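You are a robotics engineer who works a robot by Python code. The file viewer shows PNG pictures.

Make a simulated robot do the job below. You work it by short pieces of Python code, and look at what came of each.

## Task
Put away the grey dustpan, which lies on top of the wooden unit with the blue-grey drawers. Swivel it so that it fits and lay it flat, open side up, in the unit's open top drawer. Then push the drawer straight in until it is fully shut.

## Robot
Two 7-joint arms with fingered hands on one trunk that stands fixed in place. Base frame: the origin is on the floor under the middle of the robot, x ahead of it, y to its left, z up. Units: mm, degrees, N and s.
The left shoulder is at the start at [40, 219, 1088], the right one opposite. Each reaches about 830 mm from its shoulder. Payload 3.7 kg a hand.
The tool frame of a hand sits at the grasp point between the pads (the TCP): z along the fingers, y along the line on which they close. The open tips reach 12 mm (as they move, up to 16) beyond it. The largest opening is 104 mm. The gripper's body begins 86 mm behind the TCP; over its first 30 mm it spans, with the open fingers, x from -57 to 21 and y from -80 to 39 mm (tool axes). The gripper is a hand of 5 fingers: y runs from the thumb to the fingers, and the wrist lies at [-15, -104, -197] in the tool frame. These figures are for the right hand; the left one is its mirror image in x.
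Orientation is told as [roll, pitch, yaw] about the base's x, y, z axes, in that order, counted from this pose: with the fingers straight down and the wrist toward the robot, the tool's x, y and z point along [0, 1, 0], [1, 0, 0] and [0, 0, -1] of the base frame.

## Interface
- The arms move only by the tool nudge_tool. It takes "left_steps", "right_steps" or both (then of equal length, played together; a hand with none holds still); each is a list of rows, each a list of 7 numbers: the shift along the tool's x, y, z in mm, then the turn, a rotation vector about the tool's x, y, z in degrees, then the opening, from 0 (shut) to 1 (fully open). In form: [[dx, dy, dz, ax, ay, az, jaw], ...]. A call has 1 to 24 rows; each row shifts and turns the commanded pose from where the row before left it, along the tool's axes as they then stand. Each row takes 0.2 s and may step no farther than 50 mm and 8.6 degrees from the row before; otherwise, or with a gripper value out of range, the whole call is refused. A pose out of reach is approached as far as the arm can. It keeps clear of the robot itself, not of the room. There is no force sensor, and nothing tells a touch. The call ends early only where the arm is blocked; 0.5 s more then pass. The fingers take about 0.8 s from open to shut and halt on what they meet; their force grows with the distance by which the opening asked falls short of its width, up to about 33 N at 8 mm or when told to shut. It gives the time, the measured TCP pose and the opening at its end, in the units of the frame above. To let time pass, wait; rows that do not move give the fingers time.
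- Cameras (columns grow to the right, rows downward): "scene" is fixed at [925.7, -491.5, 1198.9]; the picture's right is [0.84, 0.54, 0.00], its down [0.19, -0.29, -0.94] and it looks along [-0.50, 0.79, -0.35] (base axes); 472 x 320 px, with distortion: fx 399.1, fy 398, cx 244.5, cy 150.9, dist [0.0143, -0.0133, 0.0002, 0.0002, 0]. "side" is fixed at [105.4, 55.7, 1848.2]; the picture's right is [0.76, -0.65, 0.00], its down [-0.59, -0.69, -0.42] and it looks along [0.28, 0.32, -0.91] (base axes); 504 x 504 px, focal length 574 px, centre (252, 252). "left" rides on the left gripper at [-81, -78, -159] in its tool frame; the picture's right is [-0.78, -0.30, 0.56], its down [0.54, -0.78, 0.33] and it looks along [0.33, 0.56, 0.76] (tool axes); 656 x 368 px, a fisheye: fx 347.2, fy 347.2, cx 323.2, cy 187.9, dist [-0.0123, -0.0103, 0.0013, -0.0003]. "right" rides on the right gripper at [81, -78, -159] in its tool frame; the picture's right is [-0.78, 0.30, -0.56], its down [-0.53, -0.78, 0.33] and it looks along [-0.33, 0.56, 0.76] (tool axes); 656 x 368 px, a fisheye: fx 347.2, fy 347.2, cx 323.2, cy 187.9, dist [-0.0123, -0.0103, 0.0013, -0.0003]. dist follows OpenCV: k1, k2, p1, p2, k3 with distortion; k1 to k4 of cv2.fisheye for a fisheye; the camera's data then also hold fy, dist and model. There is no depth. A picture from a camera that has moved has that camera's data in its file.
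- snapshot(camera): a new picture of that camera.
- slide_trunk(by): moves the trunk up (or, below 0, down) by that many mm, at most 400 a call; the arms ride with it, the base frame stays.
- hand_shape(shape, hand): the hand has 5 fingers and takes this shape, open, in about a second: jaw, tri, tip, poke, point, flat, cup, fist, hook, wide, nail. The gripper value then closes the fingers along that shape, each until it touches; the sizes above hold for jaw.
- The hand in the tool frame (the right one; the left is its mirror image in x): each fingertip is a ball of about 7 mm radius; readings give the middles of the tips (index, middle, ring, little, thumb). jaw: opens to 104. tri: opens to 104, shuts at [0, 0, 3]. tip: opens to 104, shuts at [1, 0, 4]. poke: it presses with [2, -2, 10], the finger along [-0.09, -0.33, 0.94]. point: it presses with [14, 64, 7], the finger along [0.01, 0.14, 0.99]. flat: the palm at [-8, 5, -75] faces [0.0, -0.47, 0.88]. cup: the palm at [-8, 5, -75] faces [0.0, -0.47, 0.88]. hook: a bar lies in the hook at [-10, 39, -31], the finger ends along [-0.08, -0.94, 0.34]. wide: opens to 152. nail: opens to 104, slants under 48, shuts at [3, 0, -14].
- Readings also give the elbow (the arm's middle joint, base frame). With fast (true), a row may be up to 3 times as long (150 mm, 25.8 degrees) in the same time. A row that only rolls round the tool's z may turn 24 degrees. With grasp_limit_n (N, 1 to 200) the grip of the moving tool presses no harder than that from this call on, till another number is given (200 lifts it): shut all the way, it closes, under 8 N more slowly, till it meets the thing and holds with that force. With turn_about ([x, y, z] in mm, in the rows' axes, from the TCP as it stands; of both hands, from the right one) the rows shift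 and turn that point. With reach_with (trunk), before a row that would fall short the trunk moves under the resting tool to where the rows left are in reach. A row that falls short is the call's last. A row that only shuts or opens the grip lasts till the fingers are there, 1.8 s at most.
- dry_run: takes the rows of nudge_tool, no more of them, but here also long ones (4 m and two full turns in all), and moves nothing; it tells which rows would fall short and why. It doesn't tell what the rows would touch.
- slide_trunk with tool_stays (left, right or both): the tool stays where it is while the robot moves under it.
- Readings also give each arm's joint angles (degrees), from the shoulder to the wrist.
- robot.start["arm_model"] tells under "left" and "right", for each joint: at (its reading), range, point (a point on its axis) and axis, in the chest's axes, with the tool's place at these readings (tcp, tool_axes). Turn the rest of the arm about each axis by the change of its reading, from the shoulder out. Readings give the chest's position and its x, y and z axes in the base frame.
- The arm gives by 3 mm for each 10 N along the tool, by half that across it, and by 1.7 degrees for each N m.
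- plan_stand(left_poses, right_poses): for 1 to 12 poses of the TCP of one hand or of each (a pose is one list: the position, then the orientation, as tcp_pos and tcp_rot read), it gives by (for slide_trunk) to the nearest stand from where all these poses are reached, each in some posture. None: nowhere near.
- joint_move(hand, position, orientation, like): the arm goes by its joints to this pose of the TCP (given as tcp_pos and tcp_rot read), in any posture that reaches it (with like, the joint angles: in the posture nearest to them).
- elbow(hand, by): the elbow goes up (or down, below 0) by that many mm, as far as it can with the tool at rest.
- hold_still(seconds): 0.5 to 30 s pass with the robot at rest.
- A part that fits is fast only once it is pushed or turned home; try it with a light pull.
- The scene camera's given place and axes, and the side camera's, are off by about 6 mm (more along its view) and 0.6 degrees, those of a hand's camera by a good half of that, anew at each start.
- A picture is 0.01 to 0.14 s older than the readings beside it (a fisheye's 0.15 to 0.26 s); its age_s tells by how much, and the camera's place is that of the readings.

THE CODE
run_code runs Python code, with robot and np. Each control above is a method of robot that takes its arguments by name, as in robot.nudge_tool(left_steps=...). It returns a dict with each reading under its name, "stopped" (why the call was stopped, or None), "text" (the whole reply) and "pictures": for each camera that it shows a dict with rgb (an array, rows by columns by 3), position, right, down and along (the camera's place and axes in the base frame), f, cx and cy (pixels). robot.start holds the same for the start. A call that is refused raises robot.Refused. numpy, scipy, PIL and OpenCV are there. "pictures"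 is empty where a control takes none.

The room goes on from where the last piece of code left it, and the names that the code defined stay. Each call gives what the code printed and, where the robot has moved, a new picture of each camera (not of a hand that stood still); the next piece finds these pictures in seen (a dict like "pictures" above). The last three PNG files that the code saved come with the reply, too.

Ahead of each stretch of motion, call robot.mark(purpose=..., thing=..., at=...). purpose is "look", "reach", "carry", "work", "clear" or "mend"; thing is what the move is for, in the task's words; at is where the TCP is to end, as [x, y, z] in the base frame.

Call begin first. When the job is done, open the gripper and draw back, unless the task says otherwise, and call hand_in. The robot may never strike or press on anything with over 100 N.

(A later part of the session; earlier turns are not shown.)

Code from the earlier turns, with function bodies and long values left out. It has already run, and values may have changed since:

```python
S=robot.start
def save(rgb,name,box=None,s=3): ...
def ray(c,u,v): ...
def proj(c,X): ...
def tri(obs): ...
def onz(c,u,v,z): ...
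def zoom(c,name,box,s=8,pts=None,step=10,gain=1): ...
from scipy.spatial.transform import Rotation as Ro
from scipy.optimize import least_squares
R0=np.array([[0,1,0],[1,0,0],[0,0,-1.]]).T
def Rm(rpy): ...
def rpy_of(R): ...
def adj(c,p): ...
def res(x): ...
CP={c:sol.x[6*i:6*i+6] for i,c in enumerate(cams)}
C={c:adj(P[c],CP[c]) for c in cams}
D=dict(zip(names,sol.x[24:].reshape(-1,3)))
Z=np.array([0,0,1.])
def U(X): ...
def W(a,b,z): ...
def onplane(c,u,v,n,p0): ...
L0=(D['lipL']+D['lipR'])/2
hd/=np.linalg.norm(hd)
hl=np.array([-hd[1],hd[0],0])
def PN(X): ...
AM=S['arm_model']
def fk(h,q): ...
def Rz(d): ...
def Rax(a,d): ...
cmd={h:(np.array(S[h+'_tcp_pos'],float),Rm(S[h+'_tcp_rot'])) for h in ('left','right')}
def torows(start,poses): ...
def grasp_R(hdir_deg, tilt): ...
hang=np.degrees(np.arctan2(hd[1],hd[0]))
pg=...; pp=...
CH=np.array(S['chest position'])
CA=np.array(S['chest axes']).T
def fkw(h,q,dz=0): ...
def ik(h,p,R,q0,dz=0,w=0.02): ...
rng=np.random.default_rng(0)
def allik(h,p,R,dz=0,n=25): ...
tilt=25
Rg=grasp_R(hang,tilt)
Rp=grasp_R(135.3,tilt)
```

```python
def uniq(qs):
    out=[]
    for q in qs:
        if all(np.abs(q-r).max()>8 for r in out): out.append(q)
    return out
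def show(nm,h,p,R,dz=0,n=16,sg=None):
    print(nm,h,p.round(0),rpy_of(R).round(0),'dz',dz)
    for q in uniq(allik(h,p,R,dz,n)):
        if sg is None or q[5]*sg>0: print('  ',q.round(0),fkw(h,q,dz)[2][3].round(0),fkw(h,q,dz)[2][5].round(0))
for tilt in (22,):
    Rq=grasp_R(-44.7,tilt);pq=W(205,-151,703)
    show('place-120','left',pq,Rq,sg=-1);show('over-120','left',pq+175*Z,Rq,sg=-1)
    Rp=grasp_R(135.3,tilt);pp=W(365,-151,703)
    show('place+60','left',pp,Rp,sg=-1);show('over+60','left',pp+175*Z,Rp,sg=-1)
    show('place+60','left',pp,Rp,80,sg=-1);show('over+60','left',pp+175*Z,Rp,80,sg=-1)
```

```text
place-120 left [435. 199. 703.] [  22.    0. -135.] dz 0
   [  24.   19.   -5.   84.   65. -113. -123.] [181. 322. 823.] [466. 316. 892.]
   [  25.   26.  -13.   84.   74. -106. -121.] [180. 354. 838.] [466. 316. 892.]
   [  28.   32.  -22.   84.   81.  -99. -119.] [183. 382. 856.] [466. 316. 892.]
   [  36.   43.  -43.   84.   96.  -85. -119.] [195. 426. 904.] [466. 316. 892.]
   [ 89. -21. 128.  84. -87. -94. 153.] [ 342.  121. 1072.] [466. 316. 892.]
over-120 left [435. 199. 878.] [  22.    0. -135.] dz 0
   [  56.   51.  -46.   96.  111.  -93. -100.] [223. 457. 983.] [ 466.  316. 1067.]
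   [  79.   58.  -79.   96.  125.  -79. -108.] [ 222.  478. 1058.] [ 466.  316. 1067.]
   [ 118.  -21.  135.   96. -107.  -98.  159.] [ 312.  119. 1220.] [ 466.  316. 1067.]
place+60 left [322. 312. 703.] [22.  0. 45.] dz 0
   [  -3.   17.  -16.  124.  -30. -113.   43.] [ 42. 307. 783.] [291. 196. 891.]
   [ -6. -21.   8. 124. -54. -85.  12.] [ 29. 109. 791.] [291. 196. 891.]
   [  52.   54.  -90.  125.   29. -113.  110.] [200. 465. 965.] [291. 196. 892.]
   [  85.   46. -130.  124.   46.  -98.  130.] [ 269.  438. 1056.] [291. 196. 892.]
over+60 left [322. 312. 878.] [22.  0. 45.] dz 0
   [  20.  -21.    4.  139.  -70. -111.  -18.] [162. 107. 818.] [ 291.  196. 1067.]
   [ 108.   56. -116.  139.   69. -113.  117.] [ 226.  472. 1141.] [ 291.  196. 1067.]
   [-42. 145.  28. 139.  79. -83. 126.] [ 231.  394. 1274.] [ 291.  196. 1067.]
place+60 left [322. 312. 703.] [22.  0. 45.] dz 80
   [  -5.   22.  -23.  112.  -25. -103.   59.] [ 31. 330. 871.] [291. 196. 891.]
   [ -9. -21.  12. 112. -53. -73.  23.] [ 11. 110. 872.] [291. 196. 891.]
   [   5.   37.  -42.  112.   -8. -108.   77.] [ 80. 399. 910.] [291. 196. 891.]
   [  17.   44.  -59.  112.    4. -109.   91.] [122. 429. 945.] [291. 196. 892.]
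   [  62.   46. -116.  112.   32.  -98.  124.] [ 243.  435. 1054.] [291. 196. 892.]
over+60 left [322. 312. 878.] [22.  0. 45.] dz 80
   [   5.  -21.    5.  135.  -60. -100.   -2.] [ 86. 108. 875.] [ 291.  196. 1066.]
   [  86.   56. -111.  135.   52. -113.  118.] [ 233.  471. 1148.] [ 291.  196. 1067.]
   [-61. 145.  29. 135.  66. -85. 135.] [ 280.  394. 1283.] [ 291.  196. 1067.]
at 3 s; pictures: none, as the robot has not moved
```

```python
from scipy.interpolate import CubicSpline
from scipy.spatial.transform import Slerp
def ease(n,a=.3):
    # trapezoid-like speed profile with soft ends
    t=(np.arange(n)+.5)/n;v=np.minimum(1,np.minimum(t,1-t)/a);v=np.sin(v*np.pi/2)
    return np.cumsum(v)/v.sum()
def bez(pts,s):
    pts=[np.array(p,float) for p in pts]
    while len(pts)>1: pts=[(1-s)*a+s*b for a,b in zip(pts,pts[1:])]
    return pts[0]
def curve(ctrl,Ra,Rb,ja,jb,n,rs=(0,1),js=(0,1),a=.3):
    ss=np.linspace(0,1,400);Q=np.array([bez(ctrl,s) for s in ss]);l=np.r_[0,np.cumsum(np.linalg.norm(np.diff(Q,axis=0),axis=1))];l/=l[-1]
    rv=Ro.from_matrix(Ra.T@Rb).as_rotvec();out=[]
    for f in ease(n,a):
        p=bez(ctrl,np.interp(f,l,ss));r=np.clip((f-rs[0])/(rs[1]-rs[0]),0,1);j=np.clip((f-js[0])/(js[1]-js[0]),0,1)
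        out.append((p,Ra@Ro.from_rotvec(rv*r).as_matrix(),ja+(jb-ja)*j))
    return out
def check(rows):
    r=np.array(rows);return len(r),np.linalg.norm(r[:,:3],axis=1).max().round(1),np.linalg.norm(r[:,3:6],axis=1).max().round(1)
def go(left=None,right=None,**kw):
    global last
    a={}
    if left: a['left_steps']=torows(cmd['left'],left)
    if right: a['right_steps']=torows(cmd['right'],right)
    last=robot.nudge_tool(**a,**kw)
    if left: cmd['left']=left[-1][:2]
    if right: cmd['right']=right[-1][:2]
    print(last['text'])
    for h,w in (('left',left),('right',right)):
        if w: print(h,'err',np.array(last[h+'_tcp_pos'])-cmd[h][0],Ro.from_matrix(Rm(last[h+'_tcp_rot'])@cmd[h][1].T).as_rotvec(degrees=True))
    return last
tilt=24
Rg=grasp_R(hang,tilt);pg=L0+240*hd+48*Z
pre=pg-55*Rg[:,2]
p0,Ra=cmd['left']
path=curve([p0,pre-110*Rg[:,2],pre],Ra,Rg,1,.58,11,rs=(0,.9))
rows=torows(cmd['left'],path);print(check(rows))
Rq=grasp_R(-44.7,tilt);pq=W(205,-151,703)
more=[(pg,Rg,.58),(pg+30*Z,Rg,0),(pg+35*Z-90*hd,Rz(-15)@Rg,0),(W(300,40,885),Rz(-60)@Rg,0),(pq+180*Z,Rq,0),(pq,Rq,0)]
d=robot.dry_run(left_steps=torows(cmd['left'],path+more));print(d['text'])
if 'every row is in reach' in d['text']:
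    robot.mark(purpose='reach',thing='grey dustpan',at=[float(x) for x in pg])
    go(left=path)
```

```text
(11, np.float64(39.1), np.float64(3.6))
left hand would fall short: row 12, 17 (row 12: joint 1, 5 at its end (1 is at the shoulder); short by 17.0 mm and 0.0 degrees; another posture of the arm reaches the last pose; with reach_with the robot looks for a place from which the rows are in reach)
left fingertips at the last pose, as now bent (base frame): [[390.0, 162.0, 699.0], [401.0, 150.0, 705.0], [410.0, 139.0, 715.0], [416.0, 137.0, 739.0], [476.0, 241.0, 702.0]]
at 6 s; pictures: scene, side
```

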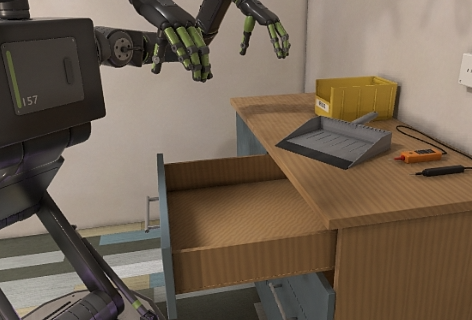

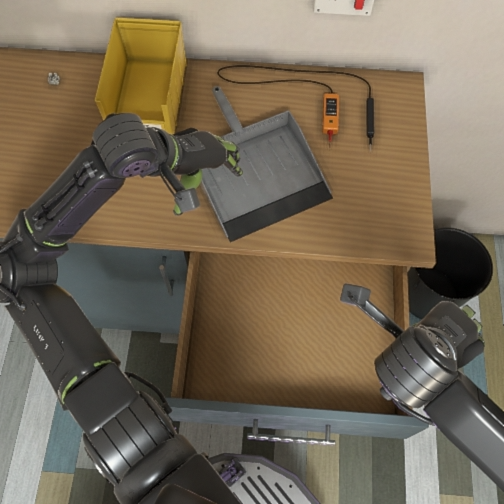

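```python
q0=np.array(S['left_joint angles'])
pre=pg-70*Rg[:,2]
for like in ([60,52,-10,42,50,-70,-55],[58,48,10,42,35,-70,-60],[62,56,-30,42,65,-60,-50]):
    q1,e=ik('left',pre,Rg,np.array(like,float));print(q1,e)
    for s in np.linspace(0,1,9):
        p,R,pts=fkw('left',q0+s*(q1-q0));print('  ',p.round(0),U(p).round(0),rpy_of(R).round(0),'elbow',pts[3].round(0),'wrist',pts[5].round(0))
```

```text
[ 55.5  53.4  -9.5  53.7  48.1 -70.9 -48.2] 0.0057203299669133165
   [ 358.  460. 1064.] [ 443.  -20. 1064.] [ 0. -0. -0.] elbow [  51.  536. 1057.] wrist [ 253.  474. 1261.]
   [ 383.  500. 1056.] [ 454.   26. 1056.] [-1. -4.  1.] elbow [  59.  533. 1038.] wrist [ 265.  516. 1246.]
   [ 407.  538. 1040.] [ 464.   70. 1040.] [-0. -7.  1.] elbow [  71.  528. 1020.] wrist [ 280.  553. 1224.]
   [ 432.  571. 1018.] [ 469.  111. 1018.] [ 1. -8.  1.] elbow [  87.  523. 1005.] wrist [ 300.  582. 1199.]
   [457. 598. 992.] [469. 148. 992.] [ 3. -9. -1.] elbow [107. 515. 994.] wrist [ 324.  603. 1172.]
   [485. 617. 966.] [463. 180. 966.] [ 7. -8. -3.] elbow [131. 507. 987.] wrist [ 352.  615. 1146.]
   [513. 629. 941.] [452. 209. 941.] [12. -7. -6.] elbow [156. 497. 985.] wrist [ 384.  618. 1124.]
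   [542. 636. 923.] [437. 234. 923.] [ 17.  -4. -10.] elbow [183. 485. 988.] wrist [ 418.  613. 1108.]
   [570. 640. 912.] [420. 257. 912.] [ 24.   0. -15.] elbow [209. 472. 997.] wrist [ 452.  603. 1098.]
[ 55.3  45.3   7.7  53.7  33.4 -76.7 -55.1] 0.00443095938777087
   [ 358.  460. 1064.] [ 443.  -20. 1064.] [ 0. -0. -0.] elbow [  51.  536. 1057.] wrist [ 253.  474. 1261.]
   [ 380.  510. 1062.] [ 462.   31. 1062.] [ 0. -5.  2.] elbow [  58.  532. 1033.] wrist [ 257.  521. 1248.]
   [ 401.  557. 1049.] [ 481.   78. 1049.] [ 1. -9.  3.] elbow [  72.  526. 1010.] wrist [ 266.  561. 1228.]
   [ 421.  596. 1028.] [ 494.  121. 1028.] [  2. -11.   3.] elbow [ 90. 518. 991.] wrist [ 281.  594. 1201.]
   [ 445.  626. 1000.] [ 498.  159. 1000.] [  5. -12.   3.] elbow [114. 508. 977.] wrist [ 303.  617. 1173.]
   [471. 644. 971.] [492. 191. 971.] [  8. -11.   0.] elbow [142. 495. 968.] wrist [ 333.  629. 1146.]
   [502. 652. 944.] [476. 217. 944.] [13. -8. -4.] elbow [171. 481. 965.] wrist [ 369.  631. 1122.]
   [535. 650. 923.] [451. 239. 923.] [18. -5. -9.] elbow [203. 465. 969.] wrist [ 409.  622. 1106.]
   [570. 640. 912.] [420. 257. 912.] [ 24.   0. -15.] elbow [233. 447. 980.] wrist [ 452.  603. 1098.]
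[ 60.6  60.9 -30.5  53.7  62.5 -63.8 -42.8] 0.005525713856183713
   [ 358.  460. 1064.] [ 443.  -20. 1064.] [ 0. -0. -0.] elbow [  51.  536. 1057.] wrist [ 253.  474. 1261.]
   [ 386.  491. 1051.] [ 445.   21. 1051.] [-2. -3. -1.] elbow [  59.  533. 1043.] wrist [ 273.  512. 1243.]
   [ 413.  520. 1032.] [ 446.   61. 1032.] [-2. -5. -1.] elbow [  71.  530. 1030.] wrist [ 294.  544. 1220.]
   [ 442.  546. 1009.] [ 445.  100. 1009.] [-1. -6. -2.] elbow [  86.  526. 1019.] wrist [ 318.  570. 1194.]
   [470. 569. 983.] [440. 136. 983.] [ 1. -7. -4.] elbow [ 104.  521. 1012.] wrist [ 344.  588. 1167.]
   [497. 588. 958.] [434. 169. 958.] [ 5. -6. -6.] elbow [ 125.  515. 1008.] wrist [ 372.  599. 1142.]
   [524. 605. 935.] [427. 199. 935.] [10. -5. -9.] elbow [ 146.  508. 1009.] wrist [ 400.  604. 1122.]
   [548. 622. 919.] [422. 228. 919.] [ 16.  -3. -12.] elbow [ 169.  501. 1014.] wrist [ 427.  604. 1106.]
   [570. 640. 912.] [420. 257. 912.] [ 24.   0. -15.] elbow [ 190.  492. 1024.] wrist [ 452.  603. 1098.]
at 6 s; pictures: none, as the robot has not moved
```

```python
robot.mark(purpose='reach',thing='grey dustpan',at=[float(x) for x in pg])
last=robot.joint_move(hand='left',position=[float(x) for x in pre],orientation=[float(x) for x in rpy_of(Rg)],like=[55.5,53.4,-9.5,53.7,48.1,-70.9,-48.2])
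print(last['text'])
cmd['left']=(pre.copy(),Rg.copy())
```

```text
t: 9.1
left_tcp_pos: [569.5, 640.9, 912.0]
left_tcp_rot: [24.2, 0.2, -14.8]
left_opening: 103.9
left_shape: jaw
left_fingertips: [[-6.2, 57.5, 2.5], [10.8, 59.3, 4.3], [28.1, 59.8, 0.5], [42.5, 57.1, -18.6], [-0.6, -59.9, 1.3]]
left_joint angles: [55.2, 53.6, -9.0, 54.9, 47.7, -71.8, -47.6]
left_elbow: [205.6, 472.8, 994.3]
right_tcp_pos: [421.8, 60.9, 1076.9]
right_tcp_rot: [-0.1, 0.2, 0.0]
right_opening: 103.5
right_shape: jaw
right_fingertips: [[6.4, 57.8, 3.0], [-11.4, 58.5, 3.8], [-27.8, 59.1, 0.6], [-43.0, 56.8, -19.2], [-0.5, -59.2, 2.5]]
right_joint angles: [113.7, 8.1, -78.6, 99.6, -101.6, 101.3, -90.9]
right_elbow: [330.2, -244.3, 1218.0]
trunk travel left (down, up): [-325.0, 146.0]
chest position: [2.1, 2.0, 1088.1]
chest axes: [[1.0, 0.0, -0.0018], [0.0, 1.0, -0.0025], [0.0018, 0.0025, 1.0]]
at 9 s; pictures: scene, left, side
```

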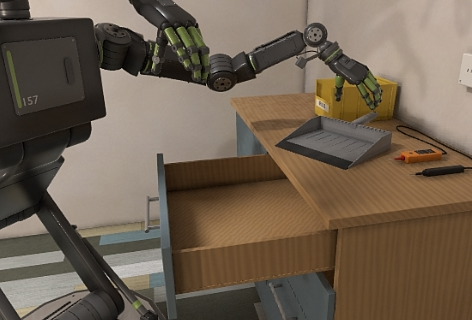

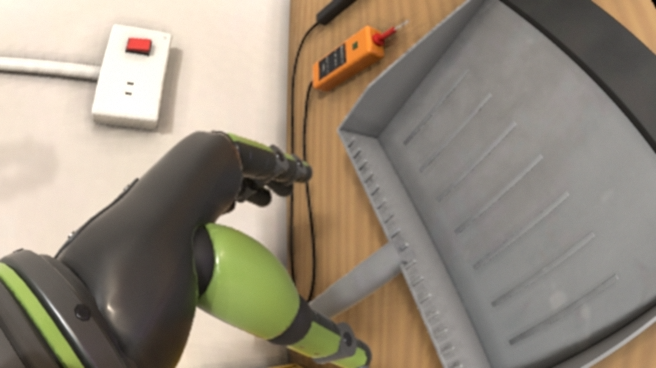

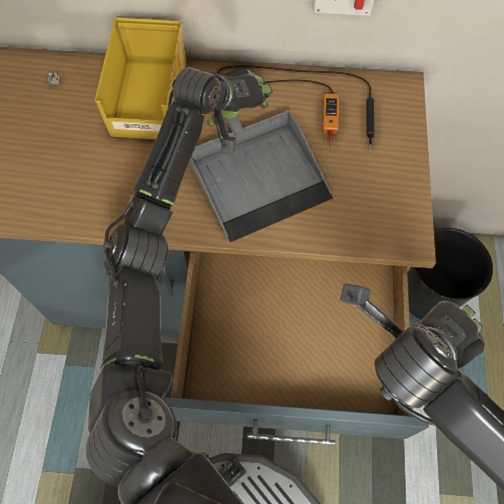

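```python
def cur(name,pics=None): return adj((pics or seen)[name],CP[name])
def PW(s,l,z): return L0+s*hd+l*hl+z*Z
P1=dict(seen);r1=last
c=cur('left')
mod=[PW(212.5,l,51) for l in np.linspace(-120,120,13)]+[PW(s,l,45+(s-215)*.1) for s in (220,240,260,280,300,320) for l in (-11,11)]+[PW(240,0,48),D['lipR'],D['button'],D['redtip'],D['blackR']]
zoom(c,'a.png',(280,0,520,368),4,proj(c,mod))
zoom(c,'b.png',(295,220,435,330),10,proj(c,mod))
T=np.array(last['left_tcp_pos']);R=Rm(last['left_tcp_rot']);tips1=T+np.array(last['left_fingertips'])@R.T
c=cur('scene');zoom(c,'c.png',(290,50,410,150),10,proj(c,list(tips1)+[PW(240,0,48)]))
```

```text
at 9 s; pictures: a.png, b.png, c.png
```

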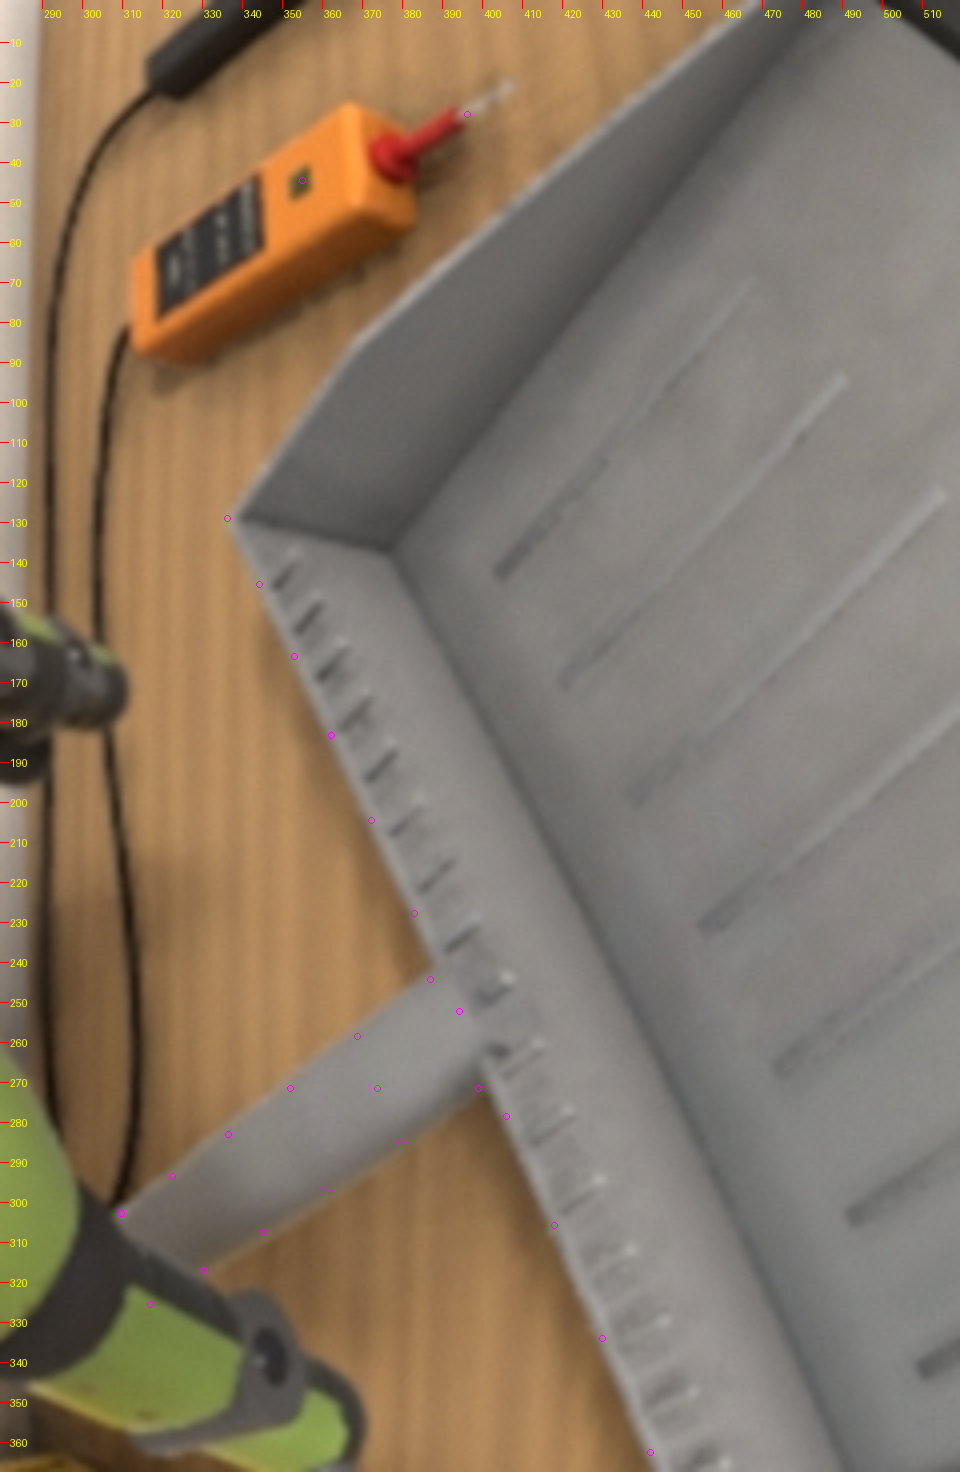

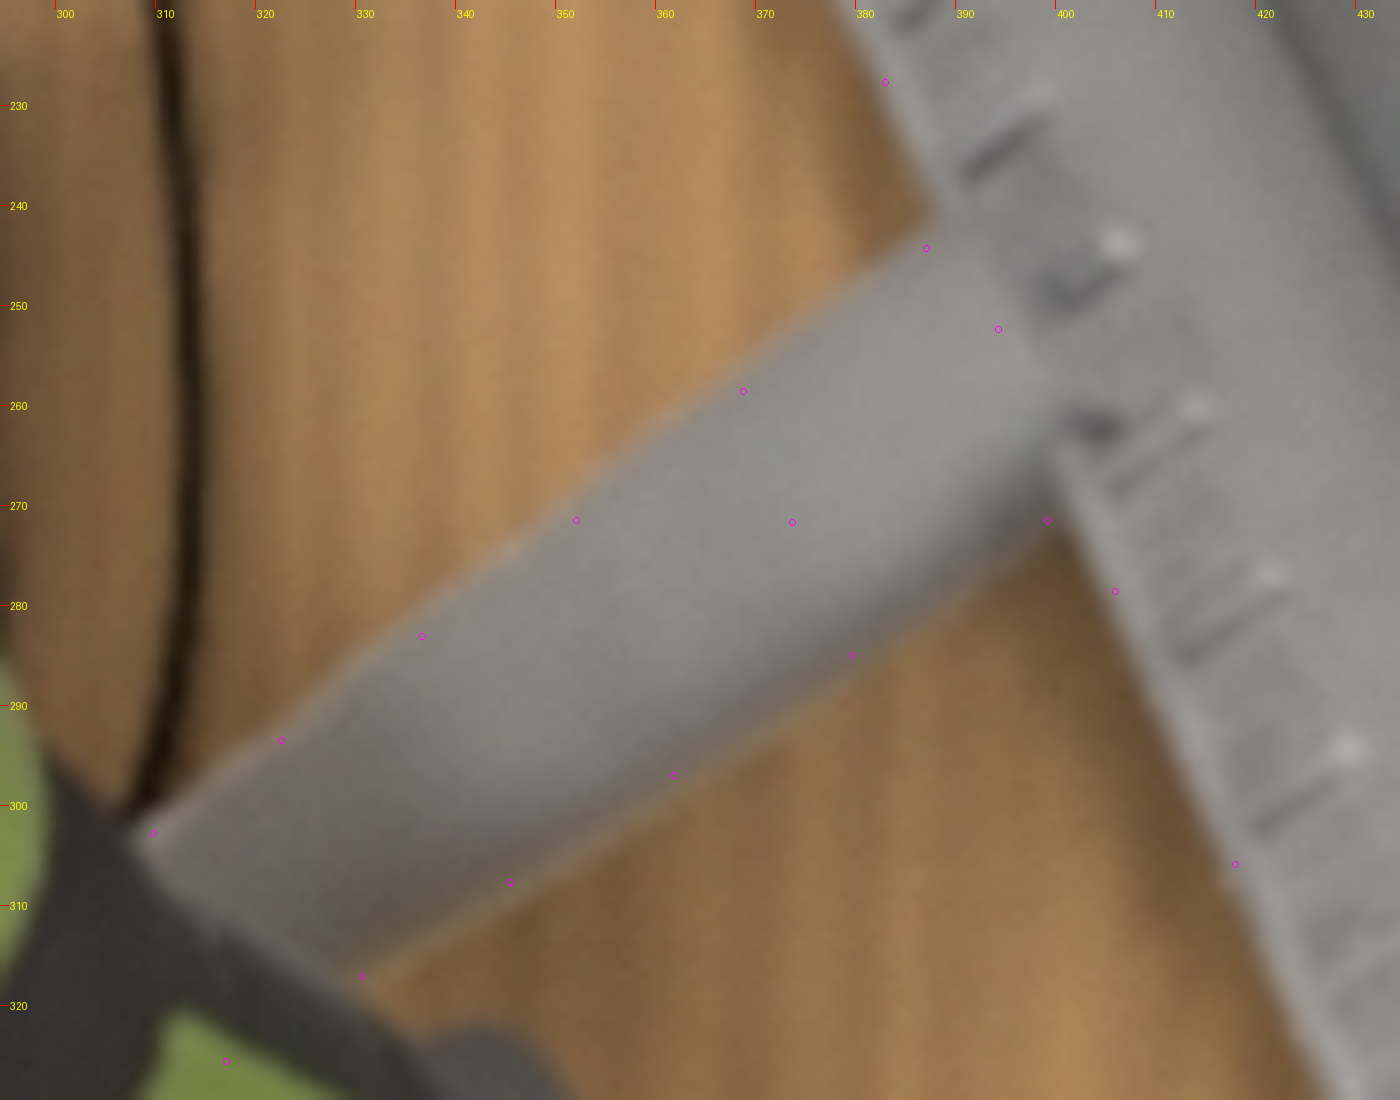

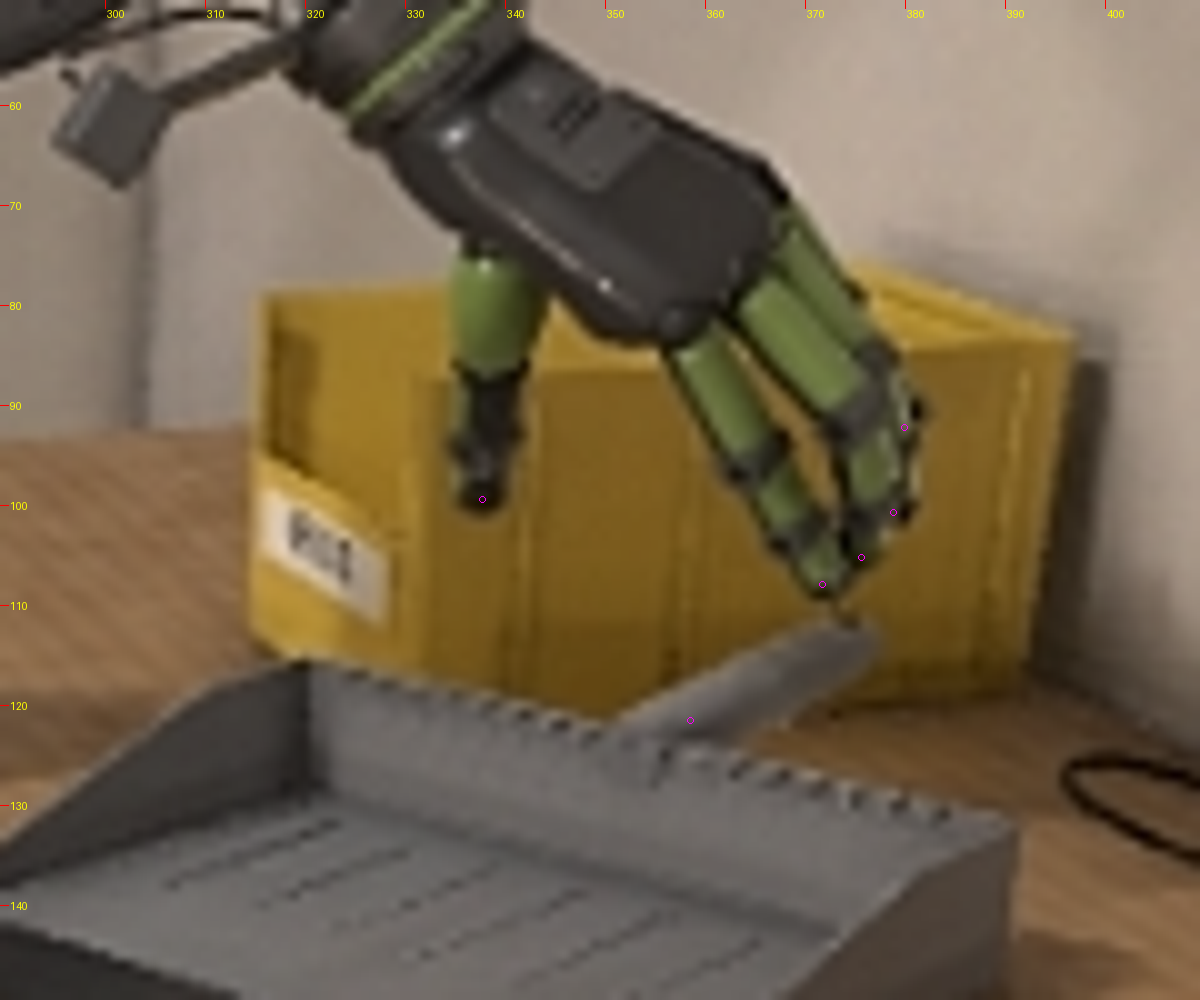

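```python
pg=PW(237.5,-0.3,45.5)
path=curve([cmd['left'][0],pg-30*Rg[:,2],pg],Rg,Rg,1,.42,6,js=(0,.9))
path+=[(pg,Rg,.42),(pg,Rg,0)]
rows=torows(cmd['left'],path);print(check(rows))
more=[(pg+30*Z,Rg,0),(pg+35*Z-90*hd,Rz(-15)@Rg,0),(W(300,40,885),Rz(-60)@Rg,0),(pq+180*Z,Rq,0),(pq,Rq,0)]
d=robot.dry_run(left_steps=torows(cmd['left'],path+more));print(d['text'])
if 'every row is in reach' in d['text']:
    robot.mark(purpose='reach',thing='grey dustpan',at=[float(x) for x in pg])
    go(left=path)
```

```text
(8, np.float64(14.9), np.float64(0.0))
every row is in reach
left fingertips at the last pose, as now bent (base frame): [[392.0, 161.0, 698.0], [402.0, 149.0, 704.0], [411.0, 139.0, 715.0], [418.0, 137.0, 738.0], [478.0, 241.0, 701.0]]
t: 15.5
left_tcp_pos: [577.1, 664.5, 845.4]
left_tcp_rot: [24.0, 0.2, -14.9]
left_opening: 13.1
left_shape: jaw
left_fingertips: [[-5.1, 14.3, 3.8], [10.9, 14.0, 3.7], [27.2, 13.8, 0.8], [43.2, 11.1, -11.8], [-0.4, -15.3, 3.2]]
left_joint angles: [54.7, 50.6, -8.5, 41.8, 49.1, -61.8, -56.9]
left_elbow: [218.6, 462.0, 988.4]
right_tcp_pos: [421.9, 60.9, 1076.9]
right_tcp_rot: [-0.1, 0.2, 0.0]
right_opening: 103.5
right_shape: jaw
right_fingertips: [[6.4, 57.8, 3.0], [-11.4, 58.5, 3.8], [-27.8, 59.1, 0.6], [-43.0, 56.8, -19.2], [-0.5, -59.2, 2.5]]
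right_joint angles: [113.7, 8.1, -78.6, 99.6, -101.6, 101.3, -90.9]
right_elbow: [330.2, -244.3, 1218.0]
left joints allow a turn about the tool's z of: [10.0, -120.0]
trunk travel left (down, up): [-325.0, 146.0]
chest position: [2.1, 2.0, 1088.1]
chest axes: [[1.0, 0.0001, -0.0019], [-0.0001, 1.0, -0.0025], [0.0019, 0.0025, 1.0]]
left err [ 0.4 -0.9 -0.1] [ 0.1  0.2 -0.1]
at 15 s; pictures: scene, left, side
```

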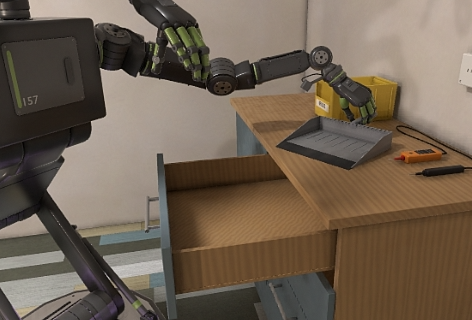

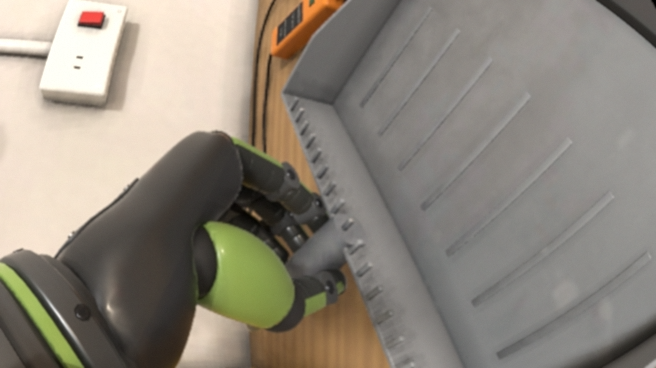

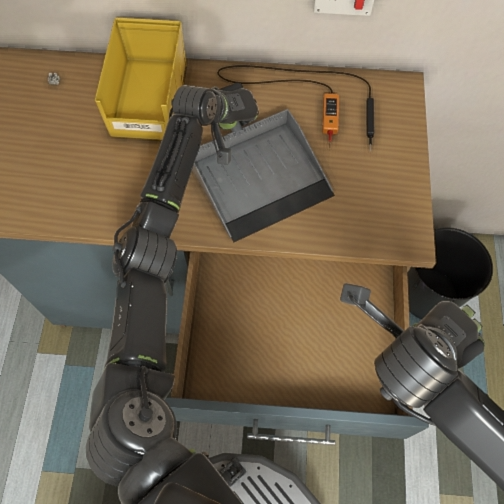

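```python
P2=dict(seen);r2=last
c=cur('left');zoom(c,'a.png',(220,130,400,340),6,proj(c,mod))
c=cur('scene');zoom(c,'b.png',(265,70,415,180),9,proj(c,[D['lipL'],D['lipR'],D['backR'],D['hole'],PW(212.5,120,51)]))
c=cur('side');zoom(c,'c.png',(180,70,350,250),7,proj(c,[D['lipL'],D['lipR'],D['backR'],D['hole'],PW(212.5,120,51)]))
```

```text
at 15 s; pictures: a.png, b.png, c.png
```

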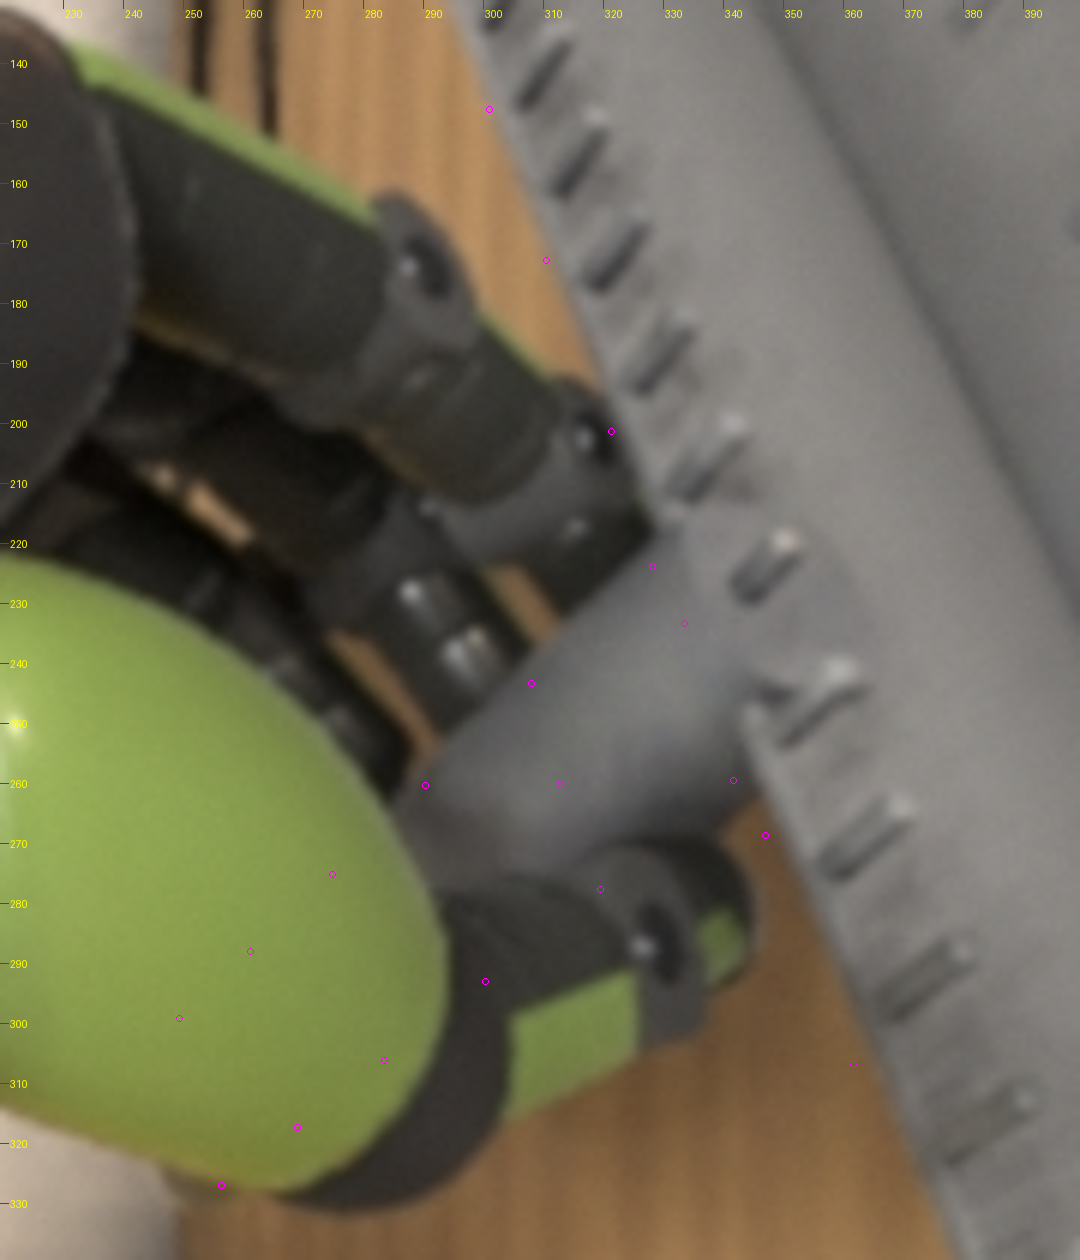

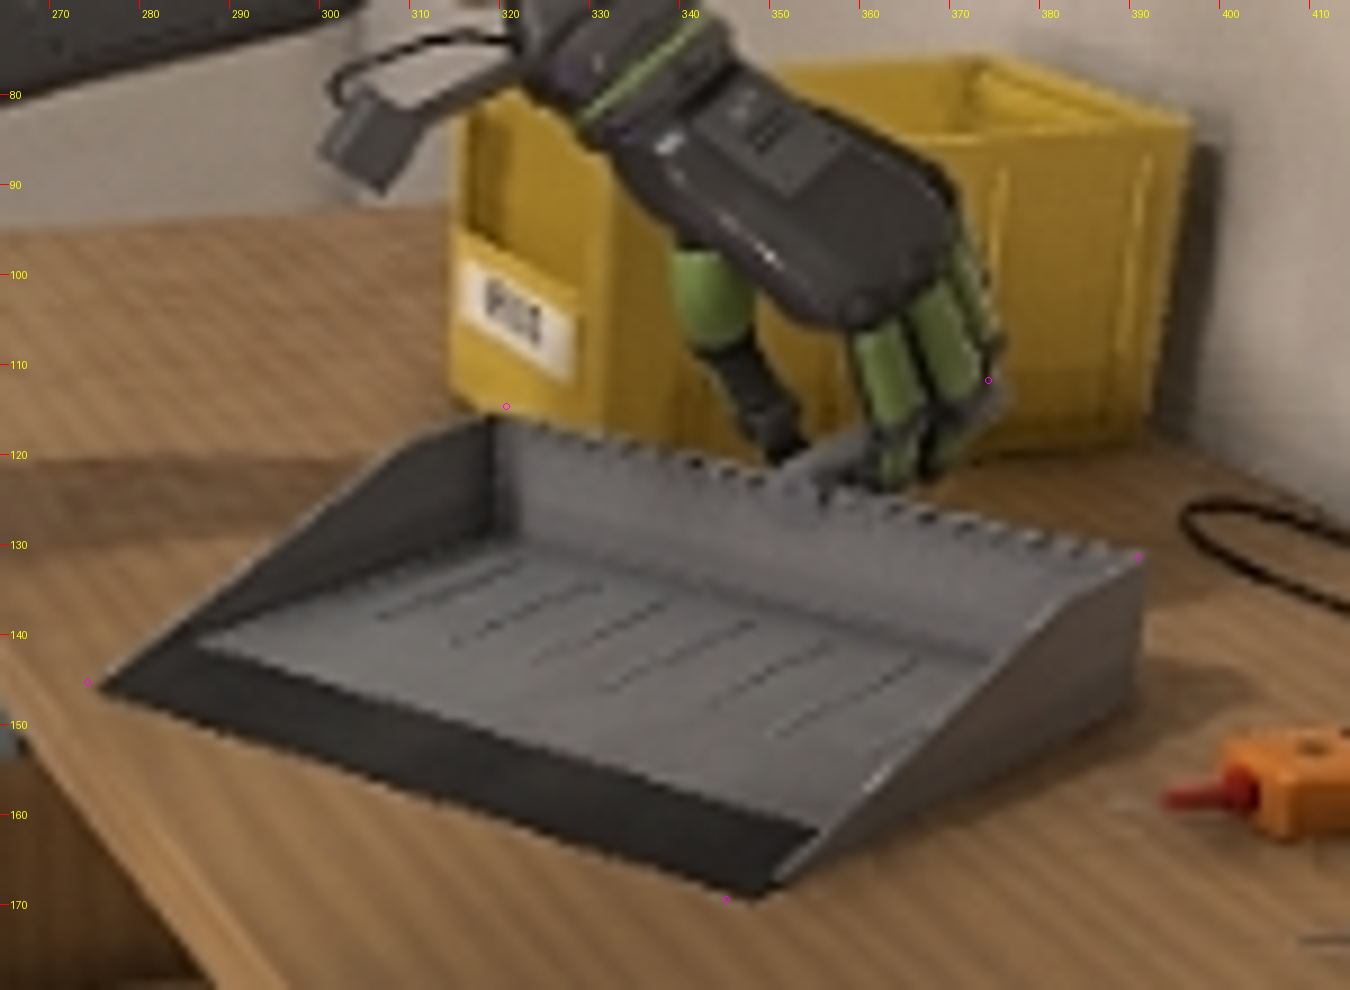

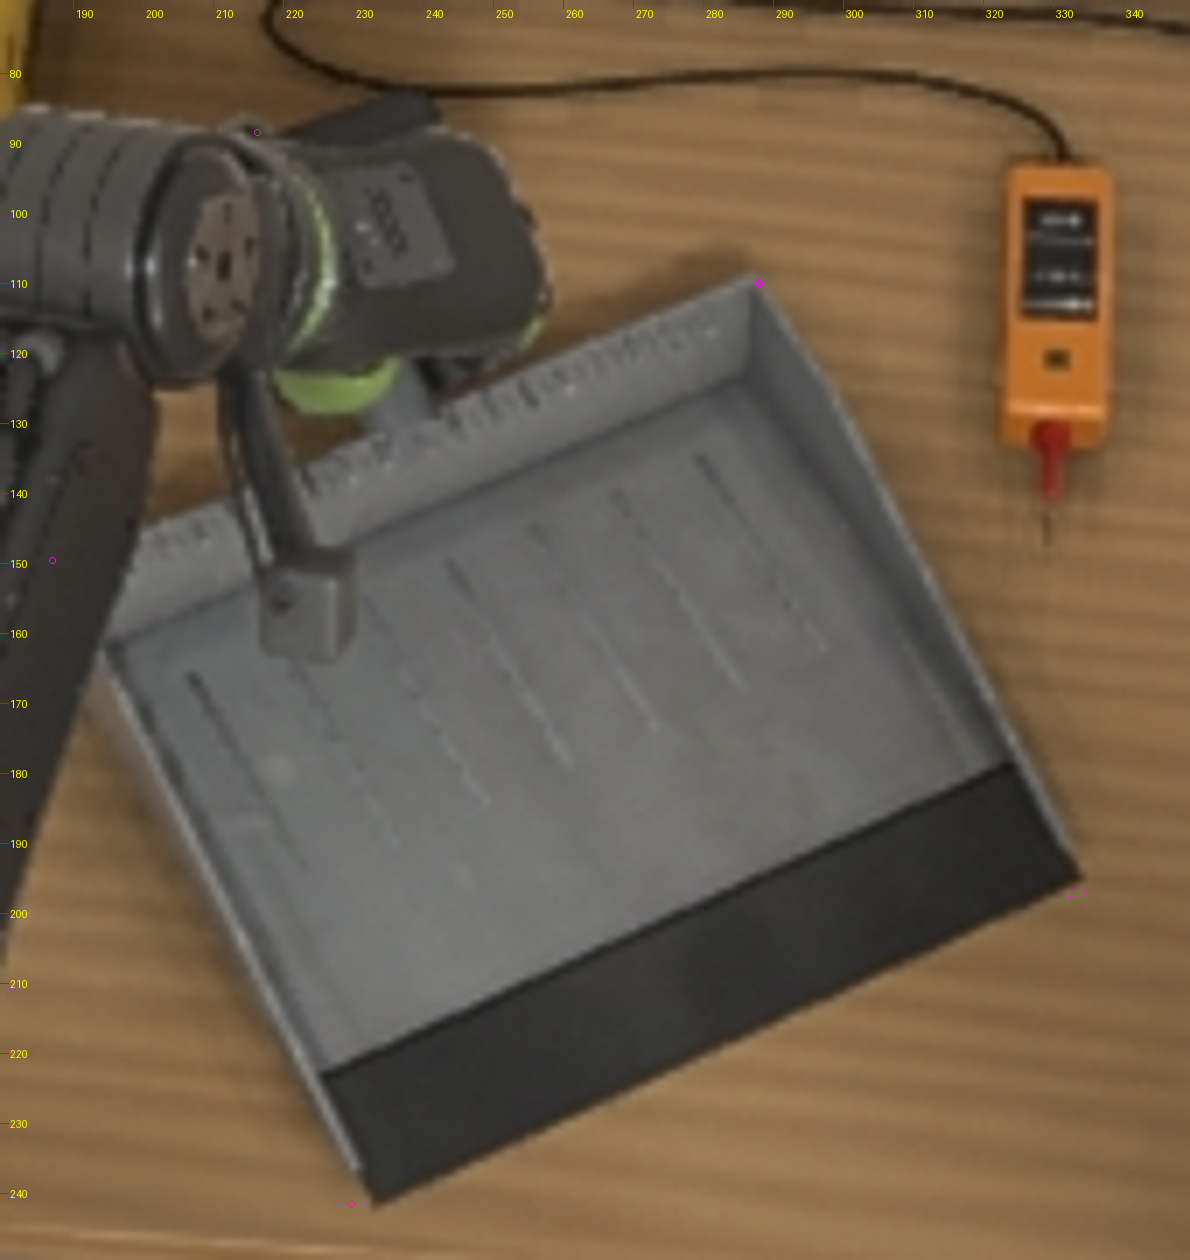

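```python
robot.mark(purpose='carry',thing='grey dustpan',at=[float(x) for x in pq])
p0=cmd['left'][0];p1=p0+45*Z-25*hd
path=curve([p0,p0+30*Z,p1],Rg,Rg,0,0,6,a=.45)
print(check(torows(cmd['left'],path)))
go(left=path)
P3=dict(seen)
```

```text
(6, np.float64(13.1), np.float64(0.0))
t: 17.2
left_tcp_pos: [569.5, 641.6, 891.7]
left_tcp_rot: [24.1, 0.1, -14.6]
left_opening: 12.6
left_shape: jaw
left_fingertips: [[-3.6, 14.4, 4.5], [10.9, 14.0, 3.7], [28.4, 12.2, -0.5], [43.2, 11.1, -11.8], [-1.3, -16.5, 2.6]]
left_joint angles: [52.4, 53.1, -8.0, 54.6, 48.1, -69.4, -48.0]
left_elbow: [201.7, 472.6, 989.1]
right_tcp_pos: [422.1, 60.9, 1076.9]
right_tcp_rot: [-0.1, 0.2, 0.0]
right_opening: 103.5
right_shape: jaw
right_fingertips: [[6.4, 57.8, 3.0], [-11.4, 58.5, 3.8], [-27.8, 59.1, 0.6], [-43.0, 56.8, -19.2], [-0.5, -59.2, 2.5]]
right_joint angles: [113.7, 8.1, -78.6, 99.6, -101.6, 101.3, -90.9]
right_elbow: [328.8, -241.5, 1217.9]
left joints allow a turn about the tool's z of: [30.0, -130.0]
trunk travel left (down, up): [-325.0, 146.0]
chest position: [2.4, 2.2, 1088.1]
chest axes: [[1.0, 0.0, -0.0021], [0.0, 1.0, -0.0027], [0.0021, 0.0027, 1.0]]
left err [-0.9  0.4  1.2] [0.1 0.1 0.2]
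at 17 s; pictures: scene, left, side
```

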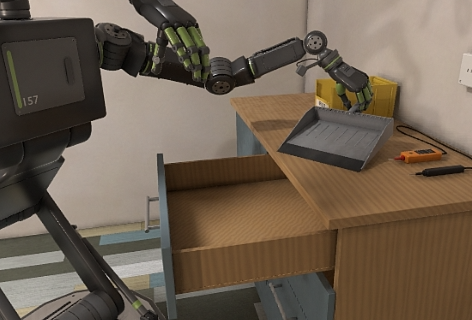

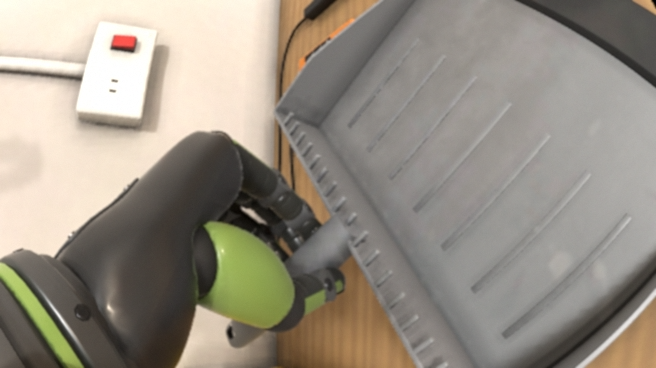

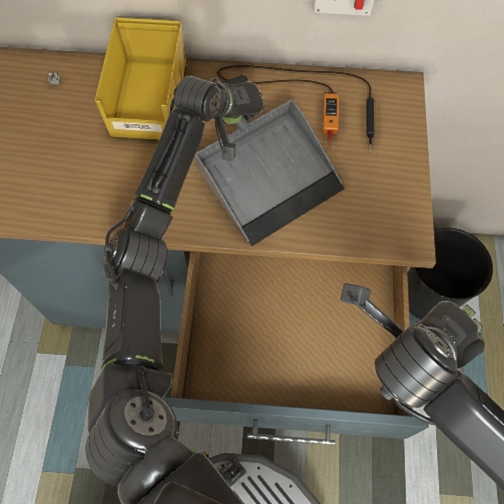

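```python
r3=last
c=cur('left');zoom(c,'a.png',(200,0,656,368),3,None,20)
c=cur('scene');zoom(c,'b.png',(265,60,415,180),9)
c=cur('side');zoom(c,'c.png',(180,70,360,255),7)
```

```text
at 17 s; pictures: a.png, b.png, c.png
```

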